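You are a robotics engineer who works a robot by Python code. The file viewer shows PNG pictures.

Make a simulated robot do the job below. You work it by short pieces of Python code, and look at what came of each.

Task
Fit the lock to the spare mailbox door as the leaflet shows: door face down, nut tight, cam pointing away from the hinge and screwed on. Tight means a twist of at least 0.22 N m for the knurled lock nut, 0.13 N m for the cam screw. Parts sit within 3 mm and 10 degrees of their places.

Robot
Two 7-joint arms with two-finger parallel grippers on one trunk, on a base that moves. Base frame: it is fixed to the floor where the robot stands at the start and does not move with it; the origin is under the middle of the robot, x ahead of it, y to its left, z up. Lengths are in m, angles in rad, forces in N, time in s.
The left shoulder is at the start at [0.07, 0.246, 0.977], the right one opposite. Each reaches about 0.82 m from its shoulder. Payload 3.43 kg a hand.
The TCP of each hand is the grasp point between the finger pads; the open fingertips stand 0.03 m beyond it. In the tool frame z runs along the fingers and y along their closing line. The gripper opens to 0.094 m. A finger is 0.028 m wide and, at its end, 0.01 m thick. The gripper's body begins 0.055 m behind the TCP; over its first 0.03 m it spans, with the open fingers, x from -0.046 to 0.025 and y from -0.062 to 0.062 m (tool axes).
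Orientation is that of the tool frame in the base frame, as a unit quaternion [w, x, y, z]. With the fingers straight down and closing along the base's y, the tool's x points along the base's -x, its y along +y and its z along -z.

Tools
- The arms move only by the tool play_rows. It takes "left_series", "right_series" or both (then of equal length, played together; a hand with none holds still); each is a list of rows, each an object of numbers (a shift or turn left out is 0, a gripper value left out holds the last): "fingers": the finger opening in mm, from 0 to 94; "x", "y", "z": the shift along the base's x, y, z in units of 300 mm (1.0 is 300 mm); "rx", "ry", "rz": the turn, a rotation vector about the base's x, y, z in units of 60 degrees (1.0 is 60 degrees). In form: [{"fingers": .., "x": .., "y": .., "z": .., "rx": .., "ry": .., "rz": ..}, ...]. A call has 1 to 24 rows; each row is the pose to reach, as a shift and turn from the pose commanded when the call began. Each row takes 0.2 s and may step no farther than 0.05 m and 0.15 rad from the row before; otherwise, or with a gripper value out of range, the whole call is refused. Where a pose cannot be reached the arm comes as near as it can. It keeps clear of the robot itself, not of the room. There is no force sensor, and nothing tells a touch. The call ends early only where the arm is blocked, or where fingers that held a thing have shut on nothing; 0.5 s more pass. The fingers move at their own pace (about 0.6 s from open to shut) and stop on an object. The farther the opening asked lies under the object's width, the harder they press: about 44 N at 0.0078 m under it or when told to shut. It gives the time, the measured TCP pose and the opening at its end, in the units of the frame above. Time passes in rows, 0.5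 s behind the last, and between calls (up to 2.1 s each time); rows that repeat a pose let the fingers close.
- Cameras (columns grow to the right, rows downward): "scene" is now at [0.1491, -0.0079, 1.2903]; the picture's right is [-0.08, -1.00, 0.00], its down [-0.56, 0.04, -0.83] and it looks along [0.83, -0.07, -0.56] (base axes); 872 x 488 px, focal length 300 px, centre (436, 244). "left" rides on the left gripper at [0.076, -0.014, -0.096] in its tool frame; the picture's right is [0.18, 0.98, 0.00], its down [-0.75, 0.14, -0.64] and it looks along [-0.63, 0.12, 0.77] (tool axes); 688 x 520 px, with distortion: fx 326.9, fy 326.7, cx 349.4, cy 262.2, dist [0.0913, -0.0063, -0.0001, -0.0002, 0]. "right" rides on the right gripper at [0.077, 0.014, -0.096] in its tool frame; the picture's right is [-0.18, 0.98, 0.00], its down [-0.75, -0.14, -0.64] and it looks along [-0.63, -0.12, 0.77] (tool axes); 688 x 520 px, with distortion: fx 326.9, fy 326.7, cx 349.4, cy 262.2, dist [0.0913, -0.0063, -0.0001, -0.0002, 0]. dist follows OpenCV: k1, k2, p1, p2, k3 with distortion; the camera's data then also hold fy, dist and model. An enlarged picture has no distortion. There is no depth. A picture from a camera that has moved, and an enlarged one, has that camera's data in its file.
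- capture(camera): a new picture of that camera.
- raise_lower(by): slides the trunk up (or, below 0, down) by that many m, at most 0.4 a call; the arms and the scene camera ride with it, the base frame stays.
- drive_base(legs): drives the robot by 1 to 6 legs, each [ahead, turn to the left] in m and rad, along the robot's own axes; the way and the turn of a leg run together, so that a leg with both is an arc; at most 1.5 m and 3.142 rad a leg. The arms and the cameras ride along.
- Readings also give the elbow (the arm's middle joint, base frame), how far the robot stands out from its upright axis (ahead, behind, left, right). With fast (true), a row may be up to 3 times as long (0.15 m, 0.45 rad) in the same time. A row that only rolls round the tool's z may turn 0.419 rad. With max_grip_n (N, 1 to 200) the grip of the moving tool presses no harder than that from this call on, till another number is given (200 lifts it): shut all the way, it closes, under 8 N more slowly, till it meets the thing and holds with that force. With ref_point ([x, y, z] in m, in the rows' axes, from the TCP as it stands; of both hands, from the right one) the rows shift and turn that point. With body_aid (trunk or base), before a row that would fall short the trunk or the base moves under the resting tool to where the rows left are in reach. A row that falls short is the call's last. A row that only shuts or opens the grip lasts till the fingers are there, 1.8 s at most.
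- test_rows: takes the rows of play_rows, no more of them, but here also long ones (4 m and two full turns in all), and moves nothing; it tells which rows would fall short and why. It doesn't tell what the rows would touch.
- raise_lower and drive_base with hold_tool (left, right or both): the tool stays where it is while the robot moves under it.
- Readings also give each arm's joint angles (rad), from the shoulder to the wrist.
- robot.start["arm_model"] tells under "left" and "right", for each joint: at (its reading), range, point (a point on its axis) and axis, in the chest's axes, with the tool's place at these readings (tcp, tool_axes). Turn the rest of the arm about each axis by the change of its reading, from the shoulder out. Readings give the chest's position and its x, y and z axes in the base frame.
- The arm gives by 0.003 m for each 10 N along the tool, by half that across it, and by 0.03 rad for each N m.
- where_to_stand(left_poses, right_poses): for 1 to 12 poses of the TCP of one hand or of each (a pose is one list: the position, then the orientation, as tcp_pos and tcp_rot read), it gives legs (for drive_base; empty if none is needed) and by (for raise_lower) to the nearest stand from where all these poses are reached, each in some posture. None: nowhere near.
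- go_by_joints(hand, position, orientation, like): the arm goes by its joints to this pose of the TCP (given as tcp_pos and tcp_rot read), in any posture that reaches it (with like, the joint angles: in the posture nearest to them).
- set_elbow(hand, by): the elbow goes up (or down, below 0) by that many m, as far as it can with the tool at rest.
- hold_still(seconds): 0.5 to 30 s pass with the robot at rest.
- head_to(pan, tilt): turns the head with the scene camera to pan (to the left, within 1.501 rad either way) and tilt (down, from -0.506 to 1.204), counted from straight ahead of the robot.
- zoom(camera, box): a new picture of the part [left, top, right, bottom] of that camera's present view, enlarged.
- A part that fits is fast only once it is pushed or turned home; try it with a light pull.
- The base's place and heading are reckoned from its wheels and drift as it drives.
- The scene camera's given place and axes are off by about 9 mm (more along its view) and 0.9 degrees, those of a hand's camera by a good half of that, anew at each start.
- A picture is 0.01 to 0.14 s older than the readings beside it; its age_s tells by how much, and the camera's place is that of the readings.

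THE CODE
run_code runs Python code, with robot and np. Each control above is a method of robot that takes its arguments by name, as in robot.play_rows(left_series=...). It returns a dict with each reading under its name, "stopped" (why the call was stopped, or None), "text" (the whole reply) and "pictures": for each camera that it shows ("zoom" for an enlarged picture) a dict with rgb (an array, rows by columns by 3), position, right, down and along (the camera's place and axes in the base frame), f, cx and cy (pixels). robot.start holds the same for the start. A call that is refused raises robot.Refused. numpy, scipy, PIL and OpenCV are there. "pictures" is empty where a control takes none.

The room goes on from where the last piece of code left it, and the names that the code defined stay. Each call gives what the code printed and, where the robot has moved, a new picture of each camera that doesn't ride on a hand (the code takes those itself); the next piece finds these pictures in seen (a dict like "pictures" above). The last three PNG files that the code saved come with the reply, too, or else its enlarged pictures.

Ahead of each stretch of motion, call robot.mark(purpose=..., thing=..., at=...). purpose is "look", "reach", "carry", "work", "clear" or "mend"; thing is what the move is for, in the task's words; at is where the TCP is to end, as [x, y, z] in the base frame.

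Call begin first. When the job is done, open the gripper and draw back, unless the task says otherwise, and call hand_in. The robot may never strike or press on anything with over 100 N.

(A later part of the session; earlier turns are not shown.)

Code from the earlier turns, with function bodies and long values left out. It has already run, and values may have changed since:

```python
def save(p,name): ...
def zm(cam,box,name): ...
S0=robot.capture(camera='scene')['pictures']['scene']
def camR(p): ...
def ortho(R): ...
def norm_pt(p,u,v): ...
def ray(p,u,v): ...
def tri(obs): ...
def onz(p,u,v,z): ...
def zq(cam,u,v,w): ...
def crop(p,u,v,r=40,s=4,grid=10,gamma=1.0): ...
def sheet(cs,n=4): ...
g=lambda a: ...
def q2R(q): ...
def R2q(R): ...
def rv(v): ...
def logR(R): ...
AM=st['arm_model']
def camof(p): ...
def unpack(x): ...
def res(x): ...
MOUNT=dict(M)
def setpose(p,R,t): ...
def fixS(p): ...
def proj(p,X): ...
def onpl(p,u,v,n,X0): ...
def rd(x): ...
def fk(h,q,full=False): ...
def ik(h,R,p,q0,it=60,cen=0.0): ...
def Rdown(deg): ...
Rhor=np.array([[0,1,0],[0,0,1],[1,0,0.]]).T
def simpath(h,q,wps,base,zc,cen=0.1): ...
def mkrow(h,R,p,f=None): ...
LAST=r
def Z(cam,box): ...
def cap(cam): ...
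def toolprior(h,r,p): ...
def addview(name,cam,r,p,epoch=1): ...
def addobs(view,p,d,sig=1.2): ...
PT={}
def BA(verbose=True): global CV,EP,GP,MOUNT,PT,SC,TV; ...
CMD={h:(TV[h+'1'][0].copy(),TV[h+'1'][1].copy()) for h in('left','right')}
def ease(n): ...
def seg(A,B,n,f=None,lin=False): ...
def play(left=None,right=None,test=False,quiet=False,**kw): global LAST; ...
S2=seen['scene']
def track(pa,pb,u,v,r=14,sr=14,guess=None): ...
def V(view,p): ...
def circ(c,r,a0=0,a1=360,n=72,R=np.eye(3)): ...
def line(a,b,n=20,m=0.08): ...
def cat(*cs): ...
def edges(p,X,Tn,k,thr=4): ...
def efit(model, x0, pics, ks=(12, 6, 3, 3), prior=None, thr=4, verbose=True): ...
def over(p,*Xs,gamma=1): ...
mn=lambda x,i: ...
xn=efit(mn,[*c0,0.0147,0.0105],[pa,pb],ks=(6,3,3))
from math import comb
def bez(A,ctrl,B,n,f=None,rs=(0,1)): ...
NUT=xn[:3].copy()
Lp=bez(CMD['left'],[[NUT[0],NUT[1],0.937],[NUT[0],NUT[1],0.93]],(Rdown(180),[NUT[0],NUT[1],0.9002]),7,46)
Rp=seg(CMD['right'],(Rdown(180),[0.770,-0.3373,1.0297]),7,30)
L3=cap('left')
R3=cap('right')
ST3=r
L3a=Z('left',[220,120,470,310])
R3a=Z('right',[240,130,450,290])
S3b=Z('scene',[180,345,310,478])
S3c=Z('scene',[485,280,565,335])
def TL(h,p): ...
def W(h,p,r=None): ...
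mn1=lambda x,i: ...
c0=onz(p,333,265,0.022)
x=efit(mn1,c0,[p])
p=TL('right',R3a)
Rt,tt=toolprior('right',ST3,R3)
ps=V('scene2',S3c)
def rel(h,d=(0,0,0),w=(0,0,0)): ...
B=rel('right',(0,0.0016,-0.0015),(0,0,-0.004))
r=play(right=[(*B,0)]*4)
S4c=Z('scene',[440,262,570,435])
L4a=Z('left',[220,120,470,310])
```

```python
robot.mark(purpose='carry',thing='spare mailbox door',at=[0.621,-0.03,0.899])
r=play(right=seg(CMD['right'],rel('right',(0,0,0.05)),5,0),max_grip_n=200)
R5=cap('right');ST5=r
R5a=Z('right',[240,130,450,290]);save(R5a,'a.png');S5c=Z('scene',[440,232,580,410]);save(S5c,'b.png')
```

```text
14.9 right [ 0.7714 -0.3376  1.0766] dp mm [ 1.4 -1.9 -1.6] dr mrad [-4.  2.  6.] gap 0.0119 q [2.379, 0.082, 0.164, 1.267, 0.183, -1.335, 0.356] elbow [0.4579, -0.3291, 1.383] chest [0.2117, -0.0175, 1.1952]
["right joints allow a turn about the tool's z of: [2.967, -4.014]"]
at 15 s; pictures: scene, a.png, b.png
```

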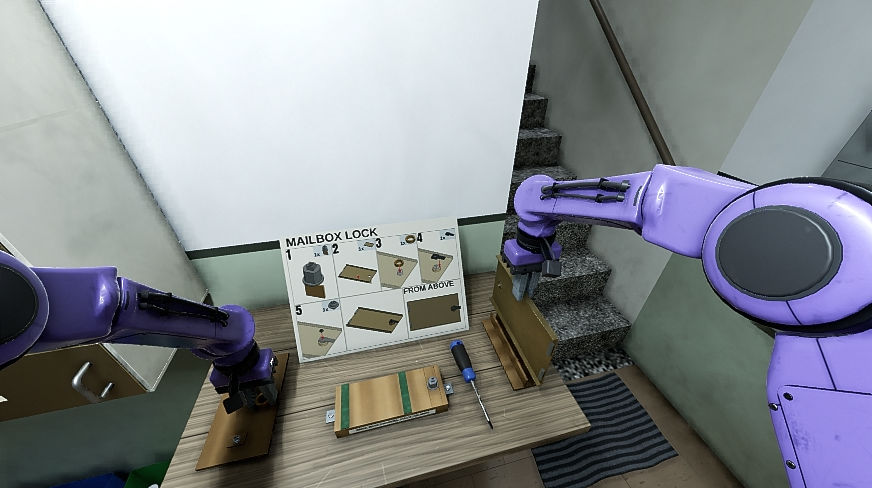

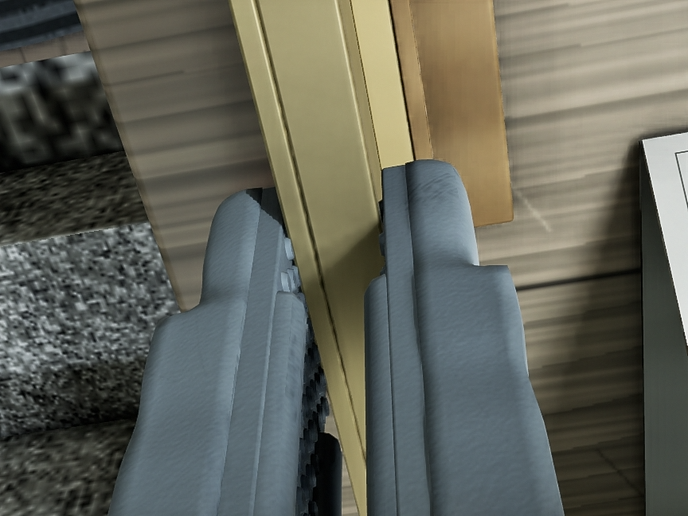

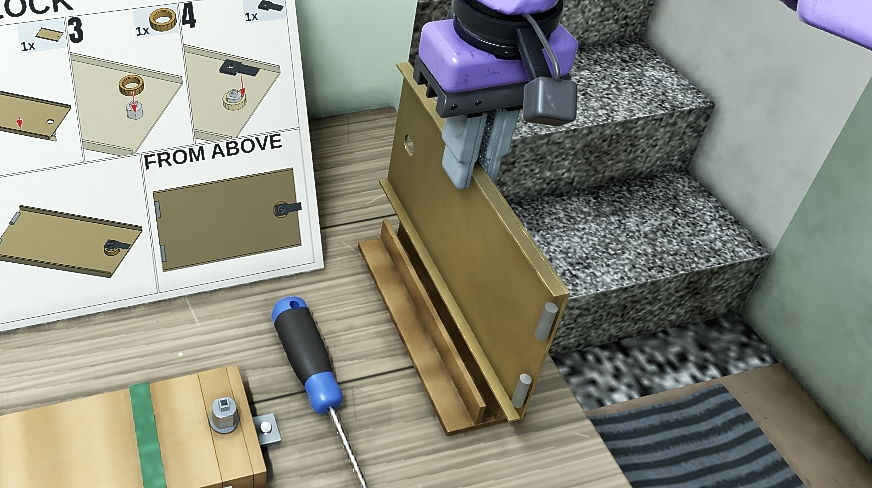

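```python
LOCK=PT['lock'].copy()
# leaflet top from two scene views
print('leaflet top',tri([(V('scene0',S0),347,112),(V('scene2',S2),279,229)]),tri([(V('scene0',S0),505,108),(V('scene2',S2),456,218)]))
doorT=np.array([[x,y,z] for x in np.linspace(-0.13,0.126,14) for y in(-0.006,0.006) for z in np.linspace(0.017,0.163,8)])
handT=np.array([[x,y,z] for x in(-0.046,0.03) for y in(-0.055,0.055) for z in(-0.055,-0.11)]+[[0.1,y,z] for y in(-0.01,0.04) for z in(-0.08,-0.13)])
def boxd(X,lo,hi): return np.linalg.norm(np.maximum(0,np.maximum(np.array(lo)-X,X-np.array(hi))),axis=1).min()
leaf=np.array([[0.855+0.075*s,y,0.861+0.29*s] for s in np.linspace(0,1,15) for y in np.linspace(-0.265,0.16,22)])
def clear(path,pts):
    for R,p,_ in path:
        X=pts@R.T+p
        print(p,'leaf %.3f table %.3f rack %.3f sd %.3f jig %.3f lock %.3f'%(np.linalg.norm(X[:,None]-leaf[None],axis=2).min(),boxd(X,[.571,-.421,.84],[1.07,.362,.861]),boxd(X,[.67,-.375,.86],[.875,-.3,.894]),boxd(X,[.61,-.24,.86],[.825,-.195,.897]),boxd(X,[.665,-.152,.86],[.756,.07,.893]),boxd(X,[.70,-.14,.86],[.72,-.12,.916])))
goal=(Rhor,np.array([LOCK[0]-0.090,LOCK[1]+0.0995,0.955]))
Rp=bez(CMD['right'],[[0.72,-0.32,1.12],[0.625,-0.10,1.05]],goal,23,0,rs=(0,0.95))
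clear(Rp,np.vstack([doorT,handT]));play(right=Rp,test=True)
```

```text
leaflet top (array([1.0669, 0.174 , 1.1086]), array([0.0014, 0.0014])) (array([ 0.9868, -0.2523,  1.1285]), array([0.0015, 0.0015]))
[ 0.7662 -0.3342  1.0811] leaf 0.062 table 0.053 rack 0.021 sd 0.081 jig 0.169 lock 0.181
[ 0.7615 -0.3314  1.084 ] leaf 0.057 table 0.052 rack 0.021 sd 0.067 jig 0.156 lock 0.169
[ 0.7558 -0.327   1.0867] leaf 0.052 table 0.051 rack 0.020 sd 0.051 jig 0.139 lock 0.154
[ 0.749  -0.3205  1.0889] leaf 0.043 table 0.050 rack 0.025 sd 0.033 jig 0.119 lock 0.135
[ 0.7414 -0.3119  1.0902] leaf 0.035 table 0.049 rack 0.039 sd 0.017 jig 0.096 lock 0.112
[ 0.7329 -0.3008  1.0905] leaf 0.026 table 0.048 rack 0.053 sd 0.012 jig 0.071 lock 0.087
[ 0.7237 -0.2874  1.0896] leaf 0.018 table 0.048 rack 0.068 sd 0.012 jig 0.045 lock 0.059
[ 0.7139 -0.2717  1.0872] leaf 0.007 table 0.049 rack 0.083 sd 0.023 jig 0.025 lock 0.029
[ 0.7038 -0.2539  1.0835] leaf 0.008 table 0.050 rack 0.096 sd 0.040 jig 0.018 lock 0.008
[ 0.6934 -0.2345  1.0783] leaf 0.011 table 0.053 rack 0.109 sd 0.055 jig 0.021 lock 0.004
[ 0.6832 -0.2139  1.0717] leaf 0.013 table 0.056 rack 0.119 sd 0.069 jig 0.024 lock 0.023
[ 0.6732 -0.1924  1.0638] leaf 0.023 table 0.060 rack 0.127 sd 0.081 jig 0.028 lock 0.044
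[ 0.6638 -0.1708  1.0548] leaf 0.032 table 0.064 rack 0.134 sd 0.090 jig 0.032 lock 0.061
[ 0.655  -0.1495  1.0449] leaf 0.041 table 0.069 rack 0.140 sd 0.096 jig 0.037 lock 0.071
[ 0.6471 -0.1291  1.0343] leaf 0.051 table 0.074 rack 0.144 sd 0.098 jig 0.042 lock 0.078
[ 0.6403 -0.1099  1.0232] leaf 0.060 table 0.080 rack 0.147 sd 0.098 jig 0.048 lock 0.079
[ 0.6345 -0.0923  1.0119] leaf 0.069 table 0.085 rack 0.149 sd 0.095 jig 0.053 lock 0.076
[ 0.6298 -0.0767  1.0007] leaf 0.076 table 0.090 rack 0.150 sd 0.090 jig 0.059 lock 0.072
[ 0.6262 -0.0632  0.9898] leaf 0.083 table 0.078 rack 0.148 sd 0.084 jig 0.065 lock 0.065
[ 0.6236 -0.0518  0.9796] leaf 0.089 table 0.065 rack 0.146 sd 0.077 jig 0.068 lock 0.056
[ 0.6218 -0.0426  0.9702] leaf 0.094 table 0.055 rack 0.146 sd 0.071 jig 0.070 lock 0.048
[ 0.6208 -0.0354  0.9619] leaf 0.093 table 0.046 rack 0.148 sd 0.066 jig 0.063 lock 0.040
[ 0.6203 -0.03    0.955 ] leaf 0.092 table 0.039 rack 0.150 sd 0.063 jig 0.056 lock 0.033
every row is in reach
at 15 s; pictures: scene
```

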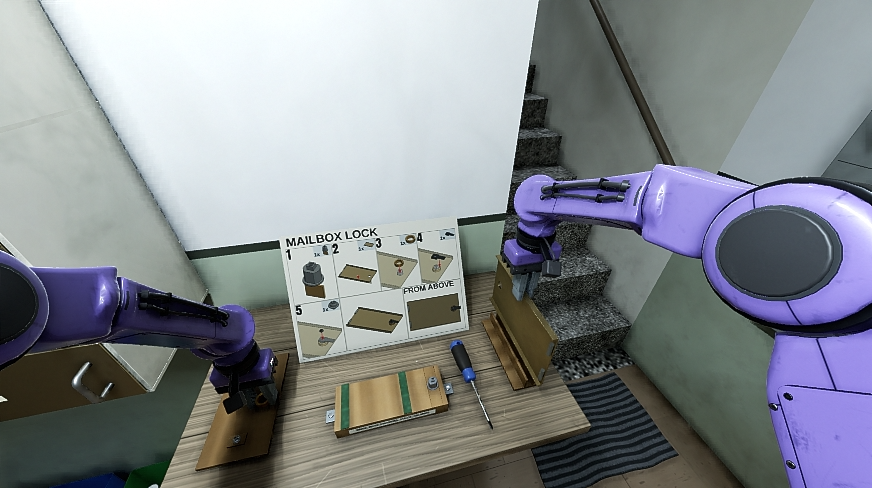

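```python
Rp=bez(CMD['right'],[[0.68,-0.345,1.19],[0.605,-0.14,1.07]],goal,23,0,rs=(0,0.95))
clear(Rp,np.vstack([doorT,handT]))
a={'right_series':[mkrow('right',*w) for w in Rp]};t=robot.test_rows(**a);print(t)
```

```text
[ 0.7634 -0.336   1.086 ] leaf 0.064 table 0.058 rack 0.026 sd 0.084 jig 0.171 lock 0.183
[ 0.7555 -0.3354  1.0944] leaf 0.062 table 0.062 rack 0.032 sd 0.074 jig 0.162 lock 0.173
[ 0.7465 -0.3333  1.1026] leaf 0.060 table 0.067 rack 0.037 sd 0.064 jig 0.149 lock 0.162
[ 0.7366 -0.3295  1.1101] leaf 0.055 table 0.071 rack 0.042 sd 0.053 jig 0.134 lock 0.148
[ 0.7259 -0.3235  1.1162] leaf 0.051 table 0.075 rack 0.053 sd 0.045 jig 0.117 lock 0.130
[ 0.7148 -0.3151  1.1205] leaf 0.047 table 0.078 rack 0.069 sd 0.043 jig 0.098 lock 0.110
[ 0.7035 -0.3042  1.1226] leaf 0.042 table 0.081 rack 0.085 sd 0.045 jig 0.079 lock 0.089
[ 0.6921 -0.2908  1.1223] leaf 0.038 table 0.084 rack 0.101 sd 0.048 jig 0.065 lock 0.068
[ 0.681  -0.2751  1.1195] leaf 0.036 table 0.086 rack 0.116 sd 0.059 jig 0.055 lock 0.051
[ 0.6704 -0.2574  1.1141] leaf 0.038 table 0.088 rack 0.129 sd 0.076 jig 0.056 lock 0.042
[ 0.6604 -0.2379  1.1063] leaf 0.044 table 0.090 rack 0.139 sd 0.089 jig 0.058 lock 0.042
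[ 0.6512 -0.2171  1.0964] leaf 0.053 table 0.092 rack 0.146 sd 0.101 jig 0.060 lock 0.053
[ 0.643  -0.1954  1.0847] leaf 0.059 table 0.094 rack 0.150 sd 0.108 jig 0.062 lock 0.065
[ 0.636  -0.1735  1.0715] leaf 0.067 table 0.096 rack 0.150 sd 0.113 jig 0.064 lock 0.077
[ 0.6302 -0.1518  1.0573] leaf 0.073 table 0.097 rack 0.150 sd 0.114 jig 0.065 lock 0.085
[ 0.6256 -0.1308  1.0424] leaf 0.080 table 0.099 rack 0.149 sd 0.112 jig 0.067 lock 0.087
[ 0.6222 -0.1109  1.0274] leaf 0.084 table 0.101 rack 0.148 sd 0.107 jig 0.069 lock 0.085
[ 0.6199 -0.0925  1.0127] leaf 0.089 table 0.102 rack 0.146 sd 0.098 jig 0.070 lock 0.080
[ 0.6187 -0.0759  0.9986] leaf 0.092 table 0.087 rack 0.145 sd 0.091 jig 0.072 lock 0.071
[ 0.6183 -0.0612  0.9855] leaf 0.095 table 0.072 rack 0.143 sd 0.081 jig 0.073 lock 0.062
[ 0.6186 -0.0486  0.9737] leaf 0.097 table 0.058 rack 0.142 sd 0.073 jig 0.073 lock 0.052
[ 0.6193 -0.0382  0.9635] leaf 0.095 table 0.048 rack 0.146 sd 0.066 jig 0.064 lock 0.041
[ 0.6203 -0.03    0.955 ] leaf 0.092 table 0.039 rack 0.150 sd 0.063 jig 0.056 lock 0.033
{'stopped': None, 'text': 'right hand would fall short: row 14, 15, 16, 17, 18, 19, 20, 21 (row 14: joint 4 at its end (1 is at the shoulder); short by 0.026 m and 0.122 rad; another posture of the arm reaches the last pose; with body_aid the robot looks for a place from which the rows are in reach)', 'right hand would fall short': 'row 14, 15, 16, 17, 18, 19, 20, 21 (row 14: joint 4 at its end (1 is at the shoulder); short by 0.026 m and 0.122 rad; another posture of the arm reaches the last pose; with body_aid the robot looks for a place from which the rows are in reach)', 'pictures': {}}
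at 15 s; pictures: scene
```

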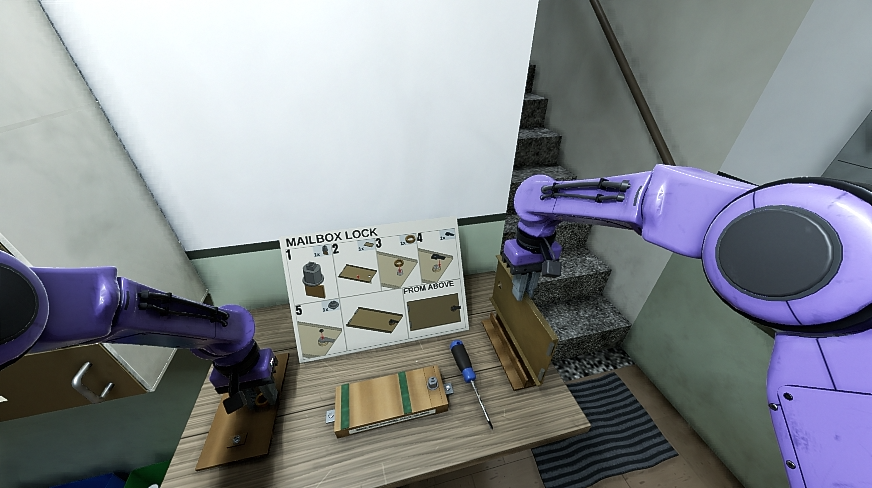

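```python
from scipy.optimize import minimize
BASE=(0.2122,-0.018,-0.163);ZC=1.196;Rb=rv([0,0,BASE[2]]);tb=np.array([BASE[0],BASE[1],ZC])
shR=Rb@np.array([0.07,-0.246,0])+tb
leaf=np.array([[0.855+0.11*s,y,0.861+0.27*s] for s in np.linspace(0,1,15) for y in np.linspace(-0.265,0.16,22)])
allT=np.vstack([doorT,handT])
def mk(x,n=23):
    pp=bez(CMD['right'],[x[:3],x[3:6]],goal,n,0);out=[]
    for s,(R,p,f) in zip(ease(n),pp):
        a=s+x[6]*s*(1-s);b=s-x[7]*s*(1-s)
        R=rv([0,-np.pi/2*b,0])@rv([0,0,-np.pi/2*a])@rv(logR(CMD['right'][0]@Rdown(180).T)*(1-s))@Rdown(180);out.append((R,p,f))
    return out
def ev(path):
    c=[];wd=[]
    for R,p,_ in path:
        X=allT@R.T+p
        c.append(min(np.linalg.norm(X[::3,None]-leaf[None],axis=2).min(),boxd(X,[.571,-.421,.84],[1.07,.362,.861]),boxd(X,[.67,-.375,.86],[.875,-.3,.894])+0.01,boxd(X,[.61,-.24,.86],[.825,-.195,.897]),boxd(X,[.665,-.152,.86],[.756,.07,.893]),boxd(X,[.70,-.14,.86],[.72,-.12,.916])))
        wd.append(np.linalg.norm(p-0.19*R[:,2]-shR))
    return np.array(c),np.array(wd)
def cost(x):
    pa=mk(x);c,wd=ev(pa);Pp=np.array([w[1] for w in pa])
    return 1e3*(np.maximum(0,0.033-c)**2).sum()+300*(np.maximum(0,0.27-wd)**2).sum()+10*(np.diff(Pp,axis=0)**2).sum()+0.01*(x[6]**2+x[7]**2)
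o=minimize(cost,[0.69,-0.3,1.16,0.63,-0.1,1.05,0.5,0.5],method='L-BFGS-B',bounds=[(None,None)]*6+[(-1,1)]*2,options=dict(maxiter=30));print(o.x)
Rp=mk(o.x);print(*ev(Rp),sep='\n')
print(max(np.linalg.norm(logR(b[0]@a[0].T)) for a,b in zip(Rp,Rp[1:])),np.abs(Rp[-1][0]-Rhor).max())
play(right=Rp,test=True)
q=np.array(LAST['right_joint angles'])
for R,p,_ in Rp:
    q,e=ik('right',Rb.T@R,Rb.T@(p-tb),q,12,0.05);print(np.round(q,2),p,Rb@fk('right',q,True)[2][3]+tb)
```

```text
[ 0.6725 -0.138   1.2012  0.6971 -0.1897  1.0928  0.4931  0.427 ]
[0.0379 0.045  0.0397 0.0403 0.0398 0.0432 0.0464 0.0374 0.0329 0.0328 0.0394 0.0443 0.0432 0.0429 0.0463 0.0518 0.0567 0.0579 0.0585 0.056  0.0477
 0.0398 0.033 ]
[0.526  0.5133 0.4995 0.4851 0.4702 0.4548 0.4388 0.422  0.4046 0.3865 0.3682 0.3502 0.3336 0.3195 0.3092 0.304  0.3047 0.3113 0.3231 0.3385 0.3561
 0.3739 0.3904]
0.12053798307360944 6.123233995736766e-17
right hand would fall short: row 14, 15, 16, 17, 18, 19, 20, 21, 22, 23 (row 14: joint 1, 7 at its end (1 is at the shoulder); short by 0.017 m and 0.122 rad; another posture of the arm reaches the last pose; with body_aid the robot looks for a place from which the rows are in reach)
[ 2.44  0.05  0.16  1.34  0.19 -1.28  0.42] [ 0.7631 -0.3216  1.0868] [ 0.4457 -0.3171  1.3981]
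[ 2.5   0.03  0.17  1.42  0.21 -1.23  0.49] [ 0.7552 -0.3057  1.0962] [ 0.4341 -0.3067  1.4113]
[ 2.57 -0.01  0.17  1.49  0.22 -1.18  0.56] [ 0.7468 -0.2888  1.1056] [ 0.4208 -0.2947  1.4239]
[ 2.64 -0.04  0.18  1.57  0.24 -1.11  0.63] [ 0.7383 -0.2715  1.1143] [ 0.4063 -0.2816  1.4355]
[ 2.71 -0.08  0.19  1.64  0.26 -1.04  0.71] [ 0.7299 -0.2545  1.1218] [ 0.391  -0.2687  1.4455]
[ 2.78 -0.11  0.21  1.71  0.27 -0.96  0.79] [ 0.7219 -0.2383  1.1274] [ 0.3755 -0.2566  1.4537]
[ 2.84 -0.14  0.23  1.79  0.27 -0.87  0.88] [ 0.7143 -0.2231  1.1309] [ 0.3602 -0.2454  1.4602]
[ 2.9  -0.16  0.26  1.86  0.26 -0.76  0.96] [ 0.7074 -0.2092  1.1319] [ 0.3457 -0.2347  1.465 ]
[ 2.95 -0.19  0.29  1.93  0.25 -0.64  1.05] [ 0.7011 -0.1964  1.1302] [ 0.3325 -0.2241  1.4681]
[ 2.97 -0.21  0.33  2.01  0.22 -0.51  1.14] [ 0.6953 -0.1847  1.1258] [ 0.3279 -0.216   1.4681]
[ 2.97 -0.24  0.37  2.09  0.16 -0.35  1.25] [ 0.6899 -0.1738  1.1188] [ 0.3285 -0.2073  1.4659]
[ 2.97 -0.28  0.41  2.16  0.12 -0.19  1.35] [ 0.6848 -0.1635  1.1094] [ 0.3297 -0.193   1.4617]
[ 2.97 -0.36  0.46  2.23  0.15 -0.01  1.41] [ 0.6798 -0.1532  1.0978] [ 0.3311 -0.1723  1.4541]
[ 2.97 -0.4   0.52  2.28  0.31  0.17  1.31] [ 0.6747 -0.1429  1.0844] [ 0.3314 -0.1589  1.4484]
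[ 2.97 -0.38  0.58  2.31  0.52  0.44  1.03] [ 0.6695 -0.132   1.0696] [ 0.3302 -0.1619  1.4501]
[ 2.89 -0.36  0.64  2.33  0.5   0.73  0.95] [ 0.6639 -0.1205  1.0539] [ 0.3477 -0.1694  1.4465]
[ 2.76 -0.37  0.68  2.32  0.43  1.02  0.9 ] [ 0.6579 -0.1082  1.0377] [ 0.3792 -0.1721  1.4318]
[ 2.61 -0.39  0.7   2.3   0.33  1.3   0.85] [ 0.6516 -0.0951  1.0215] [ 0.4116 -0.1716  1.4093]
[ 2.44 -0.4   0.71  2.26  0.2   1.58  0.75] [ 0.6451 -0.0816  1.0057] [ 0.445  -0.1744  1.3792]
[ 2.26 -0.4   0.71  2.2   0.03  1.85  0.63] [ 0.6384 -0.0677  0.9908] [ 0.4734 -0.178   1.3439]
[ 2.1  -0.4   0.7   2.13 -0.17  2.08  0.48] [ 0.6319 -0.0541  0.9771] [ 0.4942 -0.1816  1.3076]
[ 1.96 -0.4   0.68  2.06 -0.37  2.28  0.33] [ 0.6257 -0.0413  0.9651] [ 0.5075 -0.1841  1.2734]
[ 1.84 -0.4   0.67  1.99 -0.56  2.45  0.18] [ 0.6203 -0.03    0.955 ] [ 0.5148 -0.1856  1.2437]
at 15 s; pictures: scene
```

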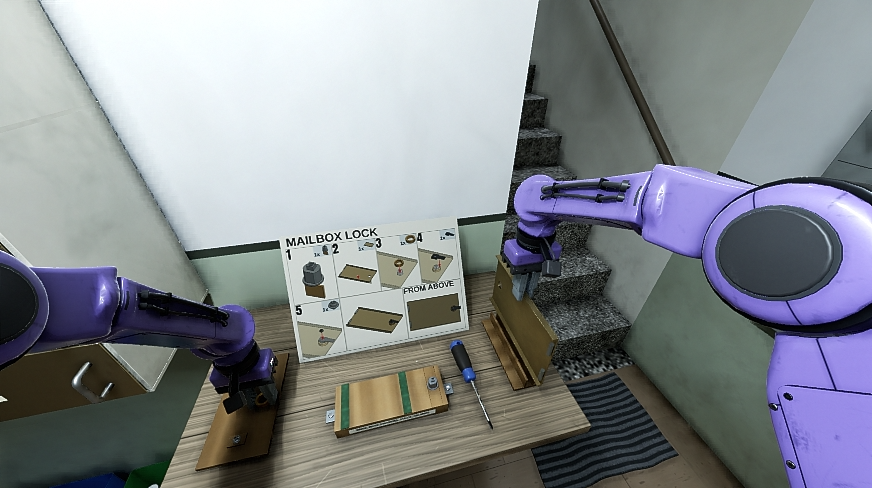

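```python
def swivel(h,q,dz):
    q=np.array(q,float);R,p,pts,_=fk(h,q,True);z0=pts[3][2]
    for _ in range(400):
        Rt,pt,pts,axs=fk(h,q,True)
        if pts[3][2]<z0+dz: break
        J=np.vstack([np.cross(axs,pt-pts).T,0.3*axs.T]);n=np.linalg.svd(J)[2][-1]
        if fk(h,q+0.01*n,True)[2][3][2]>pts[3][2]: n=-n
        q,e=ik(h,R,p,q+0.02*n,3)
    return q
for dz in(-0.12,-0.2,-0.26):
    q=swivel('right',LAST['right_joint angles'],dz);print(dz,np.round(q,2),Rb@fk('right',q,True)[2][3]+tb)
    for i,(R,p,_) in enumerate(Rp+seg(goal,(Rhor,goal[1]-[0,0,0.056]),3)+[(Rhor,goal[1]-[0.03,0,0.056],0)]):
        q,e=ik('right',Rb.T@R,Rb.T@(p-tb),q,12,0.02)
        if i%3==2: print('  ',np.round(q,2),p,Rb@fk('right',q,True)[2][3]+tb,round(e,4))
```

```text
-0.12 [ 1.88  0.63  1.3   1.27 -0.7  -1.9   1.05] [ 0.4565 -0.456   1.2641]
   [ 1.99  0.65  1.27  1.49 -0.73 -1.8   1.39] [ 0.7468 -0.2888  1.1056] [ 0.4426 -0.4612  1.288 ] 0.0
   [ 2.1   0.66  1.24  1.71 -0.83 -1.65  1.8 ] [ 0.7219 -0.2383  1.1274] [ 0.4289 -0.4617  1.3126] 0.0
   [ 2.2   0.66  1.2   1.93 -1.05 -1.46  2.25] [ 0.7011 -0.1964  1.1302] [ 0.4179 -0.4602  1.3308] 0.0
   [ 2.24  0.63  1.13  2.15 -1.45 -1.3   2.82] [ 0.6848 -0.1635  1.1094] [ 0.4179 -0.4523  1.3412] 0.0
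   [ 1.68  0.65  1.44  2.31 -1.96 -1.74  3.  ] [ 0.6695 -0.132   1.0696] [ 0.4613 -0.4614  1.2182] 0.1201
   [ 0.55  0.44  1.97  2.3  -2.86 -1.82  3.  ] [ 0.6516 -0.0951  1.0215] [ 0.3753 -0.3934  0.968 ] 0.0385
   [ 0.46  0.48  1.7   2.28 -2.86 -1.62  3.  ] [ 0.6319 -0.0541  0.9771] [ 0.3453 -0.3981  0.9552] 0.2469
   [ 0.29  0.5   1.63  2.3  -2.86 -1.49  3.  ] [ 0.6203 -0.03    0.9384] [ 0.301  -0.3968  0.94  ] 0.3703
   [ 0.02  0.51  1.69  2.35 -2.86 -1.38  3.  ] [ 0.5903 -0.03    0.899 ] [ 0.2305 -0.3879  0.9292] 0.4416
-0.2 [ 1.48  0.61  1.93  1.27 -0.87 -2.33  1.32] [ 0.4676 -0.4548  1.1842]
   [ 1.55  0.65  1.88  1.49 -0.86 -2.25  1.67] [ 0.7468 -0.2888  1.1056] [ 0.4603 -0.4638  1.1996] 0.0
   [ 1.61  0.67  1.84  1.71 -0.94 -2.13  2.06] [ 0.7219 -0.2383  1.1274] [ 0.4555 -0.4683  1.2145] 0.0
   [ 1.63  0.69  1.81  1.93 -1.15 -1.98  2.45] [ 0.7011 -0.1964  1.1302] [ 0.4519 -0.4718  1.218 ] 0.0
   [ 1.59  0.7   1.75  2.15 -1.5  -1.85  2.87] [ 0.6848 -0.1635  1.1094] [ 0.4513 -0.4735  1.2051] 0.0
   [ 0.9   0.52  2.08  2.31 -2.14 -2.11  3.  ] [ 0.6695 -0.132   1.0696] [ 0.4349 -0.4263  1.043 ] 0.0228
   [ 0.55  0.44  1.97  2.3  -2.86 -1.82  3.  ] [ 0.6516 -0.0951  1.0215] [ 0.3753 -0.3934  0.968 ] 0.0385
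   [ 0.46  0.48  1.7   2.28 -2.86 -1.62  3.  ] [ 0.6319 -0.0541  0.9771] [ 0.3453 -0.3981  0.9552] 0.2469
   [ 0.29  0.5   1.63  2.3  -2.86 -1.49  3.  ] [ 0.6203 -0.03    0.9384] [ 0.301  -0.3968  0.94  ] 0.3703
   [ 0.02  0.51  1.69  2.35 -2.86 -1.38  3.  ] [ 0.5903 -0.03    0.899 ] [ 0.2305 -0.3879  0.9292] 0.4416
-0.26 [ 1.22  0.46  2.4   1.27 -0.83 -2.86  1.67] [ 0.4796 -0.4235  1.1253]
   [ 1.3   0.55  2.24  1.49 -0.83 -2.64  1.91] [ 0.7468 -0.2888  1.1056] [ 0.4719 -0.4423  1.1456] 0.0
   [ 1.35  0.57  2.18  1.71 -0.92 -2.48  2.25] [ 0.7219 -0.2383  1.1274] [ 0.4695 -0.4483  1.1561] 0.0
   [ 1.32  0.58  2.15  1.93 -1.14 -2.34  2.59] [ 0.7011 -0.1964  1.1302] [ 0.467  -0.4497  1.1487] 0.0
   [ 1.21  0.58  2.11  2.15 -1.53 -2.2   2.89] [ 0.6848 -0.1635  1.1094] [ 0.4596 -0.4488  1.1195] 0.0
   [ 0.81  0.47  2.14  2.31 -2.19 -2.14  3.  ] [ 0.6695 -0.132   1.0696] [ 0.4276 -0.4138  1.0232] 0.0021
   [ 0.55  0.44  1.97  2.3  -2.86 -1.82  3.  ] [ 0.6516 -0.0951  1.0215] [ 0.3753 -0.3934  0.968 ] 0.0385
   [ 0.46  0.48  1.7   2.28 -2.86 -1.62  3.  ] [ 0.6319 -0.0541  0.9771] [ 0.3453 -0.3981  0.9552] 0.2469
   [ 0.29  0.5   1.63  2.3  -2.86 -1.49  3.  ] [ 0.6203 -0.03    0.9384] [ 0.301  -0.3968  0.94  ] 0.3703
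   [ 0.02  0.51  1.69  2.35 -2.86 -1.38  3.  ] [ 0.5903 -0.03    0.899 ] [ 0.2305 -0.3879  0.9292] 0.4416
at 15 s; pictures: none, as the robot has not moved
```

```python
rng=np.random.default_rng(0);rg=np.array(AM['right']['range']);S_=[]
for _ in range(60):
    q,e=ik('right',Rb.T@Rhor,Rb.T@(goal[1]-[0,0,0.03]-tb),rng.uniform(rg[:,0],rg[:,1]),60)
    if e<1e-4: S_.append((np.sign(q[5]),np.sign(q[4]),(Rb@fk('right',q,True)[2][3]+tb)[2],q))
S_.sort(key=lambda a:a[:3])
for s_ in S_: print(np.round(s_[3],2),Rb@fk('right',s_[3],True)[2][3]+tb)
tail=seg(goal,(Rhor,goal[1]-[0,0,0.056]),3)+[(Rhor,goal[1]-[0.03,0,0.056],0)]
cands=[]
for _ in range(400):
    x=np.r_[rng.uniform([0.64,-0.42,1.14,0.6,-0.3,1.03],[0.76,-0.15,1.24,0.72,-0.05,1.13]),rng.uniform(-0.6,0.8,2)]
    c,wd=ev(mk(x))
    if c.min()>0.03 and wd.min()>0.25: cands.append((cost(x),x,wd.min()))
cands.sort(key=lambda a:a[0]);print(len(cands))
for cst,x,wd in cands[:16]:
    pa=mk(x,22)+tail[2:]
    print(round(cst,3),x,round(wd,3),robot.test_rows(right_series=[mkrow('right',*w) for w in pa])['text'][:150])
```

```text
[ 1.32  0.02  0.88  1.91 -2.51 -2.47 -1.62] [ 0.5164 -0.2997  1.1055]
[ 1.71 -0.4   0.62  1.91 -1.88 -2.49 -1.08] [ 0.5192 -0.1874  1.2079]
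[ 1.71 -0.4   0.62  1.91 -1.88 -2.49 -1.08] [ 0.5192 -0.1874  1.2079]
[ 0.16  0.28  1.86  1.91  2.24 -1.36 -2.89] [ 0.2857 -0.3328  0.915 ]
[ 0.39  0.32  1.67  1.91  2.47 -1.59 -2.72] [ 0.3393 -0.353   0.9343]
[ 0.64  0.32  1.44  1.91  2.75 -1.84 -2.51] [ 0.3964 -0.3614  0.9666]
[ 0.74  0.3   1.36  1.91  2.86 -1.93 -2.42] [ 0.4168 -0.3606  0.9815]
[ 0.74  0.3   1.36  1.91  2.86 -1.93 -2.42] [ 0.4168 -0.3606  0.9815]
[ 0.74  0.3   1.36  1.91  2.86 -1.93 -2.42] [ 0.4168 -0.3606  0.9815]
[ 0.74  0.3   1.36  1.91  2.86 -1.93 -2.42] [ 0.4168 -0.3606  0.9815]
[ 0.74  0.3   1.36  1.91  2.86 -1.93 -2.42] [ 0.4168 -0.3606  0.9815]
[ 0.74  0.3   1.36  1.91  2.86 -1.93 -2.42] [ 0.4168 -0.3606  0.9815]
[-0.13  0.15  2.11  1.91 -1.76  1.03 -0.46] [ 0.2163 -0.2879  0.9066]
[-0.21  0.1   2.17  1.91 -1.8   0.94 -0.44] [ 0.1974 -0.2711  0.9084]
[-0.25  0.07  2.21  1.91 -1.82  0.88 -0.42] [ 0.1869 -0.2606  0.9105]
[ 0.56  0.33  1.51  1.91 -1.57  1.76 -0.53] [ 0.3791 -0.3604  0.9555]
[ 0.63  0.32  1.46  1.91 -1.56  1.83 -0.53] [ 0.3933 -0.3613  0.9645]
[ 1.13  0.15  1.03  1.91 -1.4   2.31 -0.48] [ 0.491  -0.3317  1.0591]
[ 1.52 -0.18  0.73  1.91 -1.05  2.56 -0.21] [ 0.529  -0.2477  1.1607]
[ 1.6  -0.27  0.68  1.91 -0.91  2.55 -0.09] [ 0.5276 -0.2232  1.1817]
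66
0.081 [ 0.7109 -0.2421  1.2113  0.6793 -0.2123  1.0841 -0.1862 -0.2028] 0.282 right hand would fall short: row 17, 18, 19, 20, 21, 22, 23, 24 (row 17: joint 5, 7 at its end (1 is at the shoulder); short by 0.02 m and 0.087 rad; 
0.083 [ 0.6784 -0.1735  1.1999  0.6118 -0.1621  1.0918  0.5357  0.2142] 0.274 right hand would fall short: row 17, 18, 19, 20, 21, 22, 23, 24 (row 17: joint 5, 7 at its end (1 is at the shoulder); short by 0.017 m and 0.07 rad; 
0.085 [ 0.7321 -0.2993  1.2054  0.6813 -0.2     1.0848 -0.0347  0.0706] 0.288 right hand would fall short: row 17, 18, 19, 20, 21, 22, 23, 24 (row 17: joint 5, 7 at its end (1 is at the shoulder); short by 0.01 m and 0.052 rad; 
0.086 [ 0.7069 -0.2116  1.2112  0.6411 -0.1362  1.1235  0.3587 -0.0858] 0.284 right hand would fall short: row 17, 18, 19, 20, 21, 22, 23, 24 (row 17: joint 5, 7 at its end (1 is at the shoulder); short by 0.021 m and 0.087 rad;
0.087 [ 0.7093 -0.2807  1.1917  0.7067 -0.2083  1.1142  0.1068 -0.4805] 0.286 right hand would fall short: row 16, 17, 18, 19, 20, 21, 22, 23, 24 (row 16: joint 5, 7 at its end (1 is at the shoulder); short by 0.01 m and 0.035 r
0.088 [ 0.7404 -0.2559  1.2256  0.7156 -0.2717  1.0625 -0.0398 -0.0878] 0.294 right hand would fall short: row 21 (row 21: the arm would meet the robot's body; short by 0.025 m and 0.07 rad; another posture of the arm reaches th
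0.088 [ 0.6951 -0.2093  1.2106  0.6443 -0.176   1.1099 -0.2316 -0.4037] 0.271 right hand would fall short: row 17, 18, 19, 20, 21, 22, 23, 24 (row 17: joint 5, 7 at its end (1 is at the shoulder); short by 0.026 m and 0.122 rad;
0.089 [ 0.6652 -0.2509  1.1897  0.6225 -0.0785  1.1182  0.1694  0.3885] 0.292 right hand would fall short: row 17, 18, 19, 20, 21, 22, 23, 24 (row 17: joint 5, 7 at its end (1 is at the shoulder); short by 0.005 m and 0.035 rad;
0.089 [ 0.7379 -0.2401  1.2222  0.6663 -0.2876  1.0663 -0.214  -0.3086] 0.27 right hand would fall short: row 17, 18, 19, 20, 21, 22, 23, 24 (row 17: joint 5, 7 at its end (1 is at the shoulder); short by 0.03 m and 0.122 rad; 
0.089 [ 0.6921 -0.2142  1.2014  0.6389 -0.1207  1.0785  0.7993  0.4864] 0.297 right hand would fall short: row 13, 14, 15, 16, 17, 18, 19, 20, 21, 22, 23, 24 (row 13: joint 1, 7 at its end (1 is at the shoulder); short by 0.017 
0.091 [ 0.6538 -0.2902  1.2119  0.7112 -0.0882  1.1271  0.0179 -0.0312] 0.305 right hand would fall short: row 17, 18, 19, 20, 21, 22, 23, 24 (row 17: joint 5, 7 at its end (1 is at the shoulder); short by 0.011 m and 0.052 rad;
0.092 [ 0.7245 -0.2018  1.2351  0.7012 -0.1128  1.107   0.4894 -0.4724] 0.311 right hand would fall short: row 16, 17, 18, 19, 20, 21, 22, 23, 24 (row 16: joint 5, 7 at its end (1 is at the shoulder); short by 0.017 m and 0.07 r
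0.093 [ 0.6987 -0.3683  1.2217  0.7065 -0.1449  1.0523  0.1295 -0.0096] 0.297 right hand would fall short: row 17, 18, 19, 20, 21, 22, 23, 24 (row 17: joint 5, 7 at its end (1 is at the shoulder); short by 0.02 m and 0.087 rad; 
0.093 [ 0.7438 -0.3246  1.2129  0.7058 -0.0503  1.0553  0.5046 -0.0582] 0.327 right hand would fall short: row 17 (row 17: the arm would meet the robot's body; short by 0.012 m and 0.052 rad; another posture of the arm reaches t
0.093 [ 0.7074 -0.2587  1.2258  0.656  -0.0925  1.0824  0.7389  0.4033] 0.306 right hand would fall short: row 13, 14, 15, 16, 17, 18, 19, 20, 21, 22, 23, 24 (row 13: joint 1, 7 at its end (1 is at the shoulder); short by 0.018 
0.093 [ 0.7529 -0.2713  1.2322  0.6404 -0.1089  1.1064  0.1718 -0.3567] 0.288 right hand would fall short: row 16, 17, 18, 19, 20, 21, 22, 23, 24 (row 16: joint 5, 7 at its end (1 is at the shoulder); short by 0.008 m and 0.035
at 15 s; pictures: scene
```

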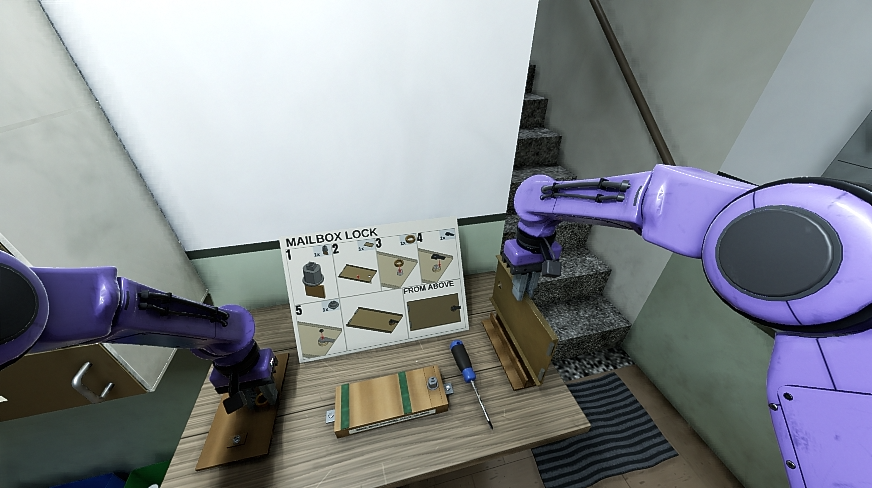

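```python
cands=[]
for _ in range(900):
    x=np.r_[rng.uniform([0.70,-0.42,1.17,0.68,-0.3,1.02],[0.80,-0.26,1.26,0.78,-0.08,1.09]),rng.uniform([-0.2,-0.2],[0.8,0.5])]
    c,wd=ev(mk(x))
    if c.min()>0.028 and wd.min()>0.29: cands.append((cost(x),x,wd.min()))
cands.sort(key=lambda a:a[0]);print(len(cands))
for i,(cst,x,wd) in enumerate(cands[:24]):
    pa=mk(x,22)+tail[2:]
    print(i,round(cst,3),x,round(wd,3),robot.test_rows(right_series=[mkrow('right',*w) for w in pa])['text'][17:130])
```

```text
441
0 0.083 [ 0.7162 -0.297   1.188   0.7227 -0.173   1.0717  0.5142  0.066 ] 0.308 fall short: row 19 (row 19: the arm would meet the robot's body; short by 0.024 m and 0.07 rad; another posture o
1 0.083 [ 0.7764 -0.2662  1.2192  0.6978 -0.1642  1.0294  0.3998 -0.1534] 0.313 fall short: row 18 (row 18: the arm would meet the robot's body; short by 0.011 m and 0.035 rad; another posture 
2 0.084 [ 0.7429 -0.2727  1.2038  0.6946 -0.216   1.0327  0.6693  0.0989] 0.299 fall short: row 19 (row 19: the arm would meet the robot's body; short by 0.025 m and 0.07 rad; another posture o
3 0.084 [ 0.722  -0.2608  1.2207  0.7697 -0.2175  1.0449  0.0946 -0.1724] 0.322 fall short: row 21 (row 21: the arm would meet the robot's body; short by 0.021 m and 0.052 rad; another posture 
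4 0.084 [ 0.7297 -0.2862  1.2368  0.7049 -0.1573  1.0335  0.0638 -0.0842] 0.306 fall short: row 19 (row 19: the arm would meet the robot's body; short by 0.021 m and 0.087 rad; another posture 
5 0.085 [ 0.7799 -0.2605  1.2005  0.6836 -0.2211  1.061   0.3409 -0.1781] 0.296 fall short: row 20 (row 20: the arm would meet the robot's body; short by 0.022 m and 0.052 rad; another posture 
6 0.085 [ 0.7487 -0.3027  1.2055  0.7071 -0.1092  1.053   0.3702  0.0032] 0.319 fall short: row 18 (row 18: the arm would meet the robot's body; short by 0.021 m and 0.07 rad; another posture o
7 0.085 [ 0.7405 -0.2809  1.216   0.6907 -0.1761  1.0468  0.6109  0.0561] 0.302 fall short: row 18 (row 18: the arm would meet the robot's body; short by 0.024 m and 0.087 rad; another posture 
8 0.085 [ 0.7128 -0.2829  1.229   0.717  -0.2126  1.0497  0.2181 -0.0799] 0.298 fall short: row 20 (row 20: the arm would meet the robot's body; short by 0.022 m and 0.07 rad; another posture o
9 0.086 [ 0.7252 -0.3045  1.2142  0.7558 -0.1312  1.0352  0.378  -0.1677] 0.328 fall short: row 19 (row 19: the arm would meet the robot's body; short by 0.009 m and 0.035 rad; another posture 
10 0.086 [ 0.7811 -0.3058  1.1862  0.6989 -0.1371  1.0721  0.3607  0.2544] 0.317 fall short: row 18 (row 18: the arm would meet the robot's body; short by 0.021 m and 0.087 rad; another posture 
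11 0.086 [ 0.7402 -0.2938  1.2077  0.6935 -0.2029  1.0485  0.665  -0.0078] 0.296 fall short: row 19 (row 19: the arm would meet the robot's body; short by 0.013 m and 0.035 rad; another posture 
12 0.087 [ 0.7487 -0.2854  1.2383  0.7363 -0.1932  1.0248  0.2585 -0.1181] 0.317 fall short: row 20 (row 20: the arm would meet the robot's body; short by 0.01 m and 0.035 rad; another posture o
13 0.088 [ 0.7405 -0.2671  1.2264  0.71   -0.1911  1.0458  0.7457  0.0722] 0.307 fall short: row 19 (row 19: the arm would meet the robot's body; short by 0.023 m and 0.07 rad; another posture o
14 0.088 [ 0.7023 -0.2871  1.231   0.7437 -0.1611  1.0719  0.3549 -0.195 ] 0.312 fall short: row 17, 18, 19, 20, 21, 22, 23, 24 (row 17: joint 5, 7 at its end (1 is at the shoulder); short by 0.
15 0.088 [ 0.7582 -0.2875  1.2105  0.7401 -0.1893  1.0588  0.6065  0.0804] 0.319 fall short: row 19 (row 19: the arm would meet the robot's body; short by 0.016 m and 0.052 rad; another posture 
16 0.088 [ 0.7746 -0.2768  1.193   0.7166 -0.2522  1.0843  0.3367  0.2764] 0.302 fall short: row 19 (row 19: the arm would meet the robot's body; short by 0.009 m and 0.035 rad; another posture 
17 0.089 [ 0.7415 -0.2947  1.204   0.7339 -0.2496  1.0788 -0.0172  0.1351] 0.303 fall short: row 20 (row 20: the arm would meet the robot's body; short by 0.008 m and 0.017 rad; another posture 
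18 0.089 [ 0.7001 -0.283   1.2334  0.7146 -0.1291  1.0888  0.2595 -0.0044] 0.308 fall short: row 17, 18, 19, 20, 21, 22, 23, 24 (row 17: joint 5, 7 at its end (1 is at the shoulder); short by 0.
19 0.089 [ 0.7915 -0.3238  1.2021  0.6936 -0.1201  1.0498  0.3307  0.1555] 0.319 fall short: row 18 (row 18: the arm would meet the robot's body; short by 0.012 m and 0.052 rad; another posture 
20 0.089 [ 0.7569 -0.2699  1.2299  0.7313 -0.2278  1.0366  0.5025  0.1202] 0.312 fall short: row 19 (row 19: the arm would meet the robot's body; short by 0.007 m and 0.017 rad; another posture 
21 0.089 [ 0.7303 -0.2895  1.2293  0.7212 -0.1684  1.0766  0.3574 -0.1569] 0.306 fall short: row 19 (row 19: the arm would meet the robot's body; short by 0.024 m and 0.07 rad; another posture o
22 0.089 [ 0.7193 -0.2887  1.2237  0.6942 -0.1551  1.078   0.5788 -0.1145] 0.297 fall short: row 16, 17, 18, 19, 20, 21, 22, 23, 24 (row 16: joint 5, 7 at its end (1 is at the shoulder); short b
23 0.089 [ 0.7216 -0.3439  1.2136  0.6979 -0.1864  1.0357  0.3792  0.0161] 0.295 fall short: row 20 (row 20: the arm would meet the robot's body; short by 0.02 m and 0.07 rad; another posture of
at 15 s; pictures: scene
```

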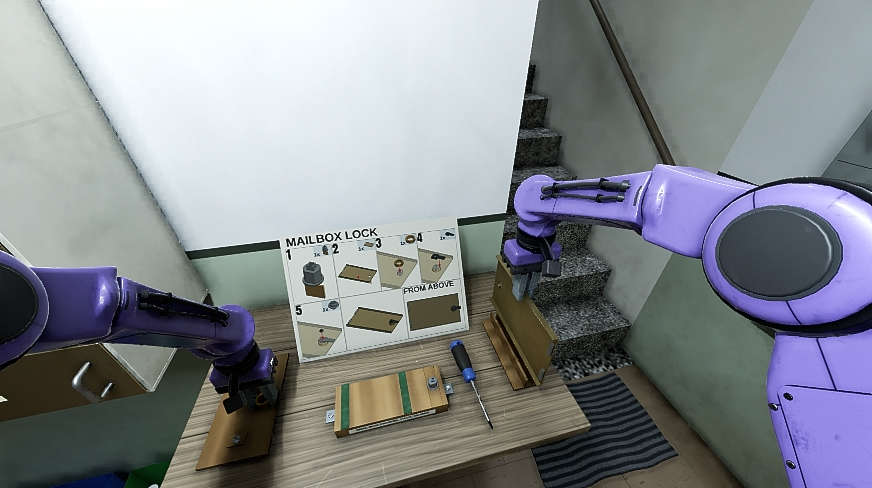

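```python
def mk2(x,n=23):
    pp=bez(CMD['right'],[x[:3],x[3:6]],goal,n,0);out=[]
    for s,(R,p,f) in zip(ease(n),pp):
        s=min(1,s/x[8]);a=s+x[6]*s*(1-s);b=s-x[7]*s*(1-s)
        R=rv([0,-np.pi/2*b,0])@rv([0,0,-np.pi/2*a])@rv(logR(CMD['right'][0]@Rdown(180).T)*(1-s))@Rdown(180);out.append((R,p,f))
    return out
mstep=lambda pa:max(np.linalg.norm(logR(b[0]@a[0].T)) for a,b in zip(pa,pa[1:]))
cands=[]
for _ in range(900):
    x=np.r_[rng.uniform([0.68,-0.42,1.15,0.64,-0.38,0.95],[0.78,-0.28,1.24,0.76,-0.2,1.04]),rng.uniform([-0.2,-0.3,0.8],[0.6,0.2,1])]
    pa=mk2(x);c,wd=ev(pa);Pp=np.array([w[1] for w in pa])
    if c.min()>0.028 and wd.min()>0.26 and mstep(pa)<0.145: cands.append((10*(np.diff(Pp,axis=0)**2).sum(),x,wd.min(),c.min()))
cands.sort(key=lambda a:a[0]);print(len(cands))
for i,(cst,x,wd,c) in enumerate(cands[:20]):
    pa=mk2(x,23)+tail[3:]
    print(i,round(cst,3),x,round(wd,3),round(c,3),robot.test_rows(right_series=[mkrow('right',*w) for w in pa])['text'][:100])
```

```text
106
0 0.081 [ 0.7147 -0.2824  1.2091  0.691  -0.2465  1.0115  0.4614 -0.1408  0.915 ] 0.285 0.03 every row is in reach
1 0.084 [ 0.7092 -0.3085  1.2239  0.7139 -0.209   1.0076  0.512   0.0108  0.9907] 0.3 0.033 right hand would fall short: row 21 (row 21: the arm would meet the robot's body; short by 0.015 m a
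2 0.085 [ 0.7279 -0.3036  1.2297  0.6794 -0.202   1.016  -0.1282 -0.2215  0.909 ] 0.284 0.032 every row is in reach
3 0.085 [ 0.7406 -0.3216  1.22    0.7023 -0.2037  0.9769  0.3456 -0.0718  0.8296] 0.3 0.03 every row is in reach
4 0.085 [ 0.6932 -0.2872  1.2281  0.6616 -0.2547  0.996   0.0966 -0.1708  0.9128] 0.267 0.029 right hand would fall short: row 16, 17, 18, 19, 20, 21, 22, 23, 24 (row 16: joint 5, 7 at its end (
5 0.085 [ 0.7432 -0.3109  1.2111  0.6612 -0.231   1.0222  0.4993 -0.0103  0.9064] 0.278 0.033 every row is in reach
6 0.085 [ 0.7647 -0.312   1.2072  0.7166 -0.2207  1.0178  0.4861 -0.0563  0.9504] 0.307 0.03 right hand would fall short: row 21 (row 21: the arm would meet the robot's body; short by 0.01 m an
7 0.085 [ 0.7792 -0.2857  1.2192  0.6542 -0.2249  1.0286  0.5668  0.0916  0.9778] 0.286 0.033 right hand would fall short: row 20 (row 20: the arm would meet the robot's body; short by 0.023 m a
8 0.086 [ 0.7681 -0.2954  1.2224  0.6676 -0.238   0.9989  0.5423 -0.1691  0.9398] 0.288 0.033 every row is in reach
9 0.087 [ 0.7798 -0.2918  1.2124  0.71   -0.2429  1.0355  0.11    0.0132  0.8584] 0.302 0.033 every row is in reach
10 0.088 [ 0.7461 -0.3     1.2377  0.7375 -0.2182  0.9899 -0.0334 -0.1569  0.838 ] 0.312 0.033 every row is in reach
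11 0.088 [ 0.6974 -0.338   1.224   0.6804 -0.2165  0.9975  0.4522 -0.2634  0.8714] 0.275 0.033 every row is in reach
12 0.088 [ 0.7162 -0.2851  1.2308  0.7448 -0.261   1.0173 -0.0736 -0.0164  0.8603] 0.304 0.033 every row is in reach
13 0.088 [ 0.7241 -0.3157  1.2303  0.6993 -0.2329  1.0118  0.305   0.043   0.9083] 0.29 0.033 every row is in reach
14 0.088 [ 0.7134 -0.3223  1.2309  0.6815 -0.2388  0.9774 -0.0165 -0.2005  0.8374] 0.28 0.029 every row is in reach
15 0.088 [ 0.7351 -0.3135  1.21    0.7259 -0.271   1.0045  0.3578  0.0019  0.855 ] 0.3 0.03 every row is in reach
16 0.089 [ 0.7441 -0.3355  1.2103  0.6611 -0.2284  1.0393  0.2363  0.0596  0.8932] 0.275 0.033 every row is in reach
17 0.089 [ 0.7057 -0.3406  1.2179  0.7036 -0.2376  1.0172  0.3823 -0.1574  0.9042] 0.284 0.033 every row is in reach
18 0.09 [ 0.7385 -0.2871  1.2215  0.6831 -0.2997  1.0146  0.595  -0.1284  0.8875] 0.28 0.033 every row is in reach
19 0.091 [ 0.7042 -0.3653  1.2093  0.7339 -0.2067  1.0213  0.5016 -0.0109  0.9652] 0.302 0.03 right hand would fall short: row 21 (row 21: the arm would meet the robot's body; short by 0.008 m a
at 15 s; pictures: scene
```

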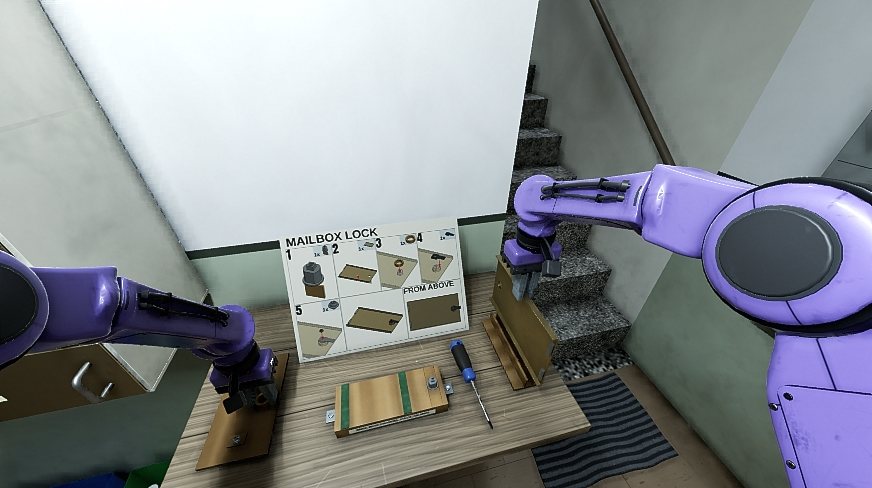

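```python
Rp=mk2(0.5*(cands[13][1]+cands[9][1]),24);play(right=Rp,test=True);print(ev(Rp)[0].min())
assert 'every row' in robot.test_rows(right_series=[mkrow('right',*w) for w in Rp])['text']
robot.mark(purpose='carry',thing='spare mailbox door',at=[float(v) for v in goal[1]])
r=play(right=Rp)
R6=cap('right');ST6=r;save(R6,'a.png');S6a=Z('scene',[300,325,480,470]);save(S6a,'b.png')
```

```text
every row is in reach
0.03300034762135585
21.1 right [ 0.6204 -0.0322  0.9555] dp mm [ 0.1 -2.2  0.5] dr mrad [-6.  6. -4.] gap 0.0119 q [1.831, -0.379, 0.686, 2.011, -0.609, 2.468, 0.126] elbow [0.5172, -0.1899, 1.2412] chest [0.2137, -0.0157, 1.1949]
["right joints allow a turn about the tool's z of: [3.491, 0.0]"]
at 21 s; pictures: scene, a.png, b.png
```

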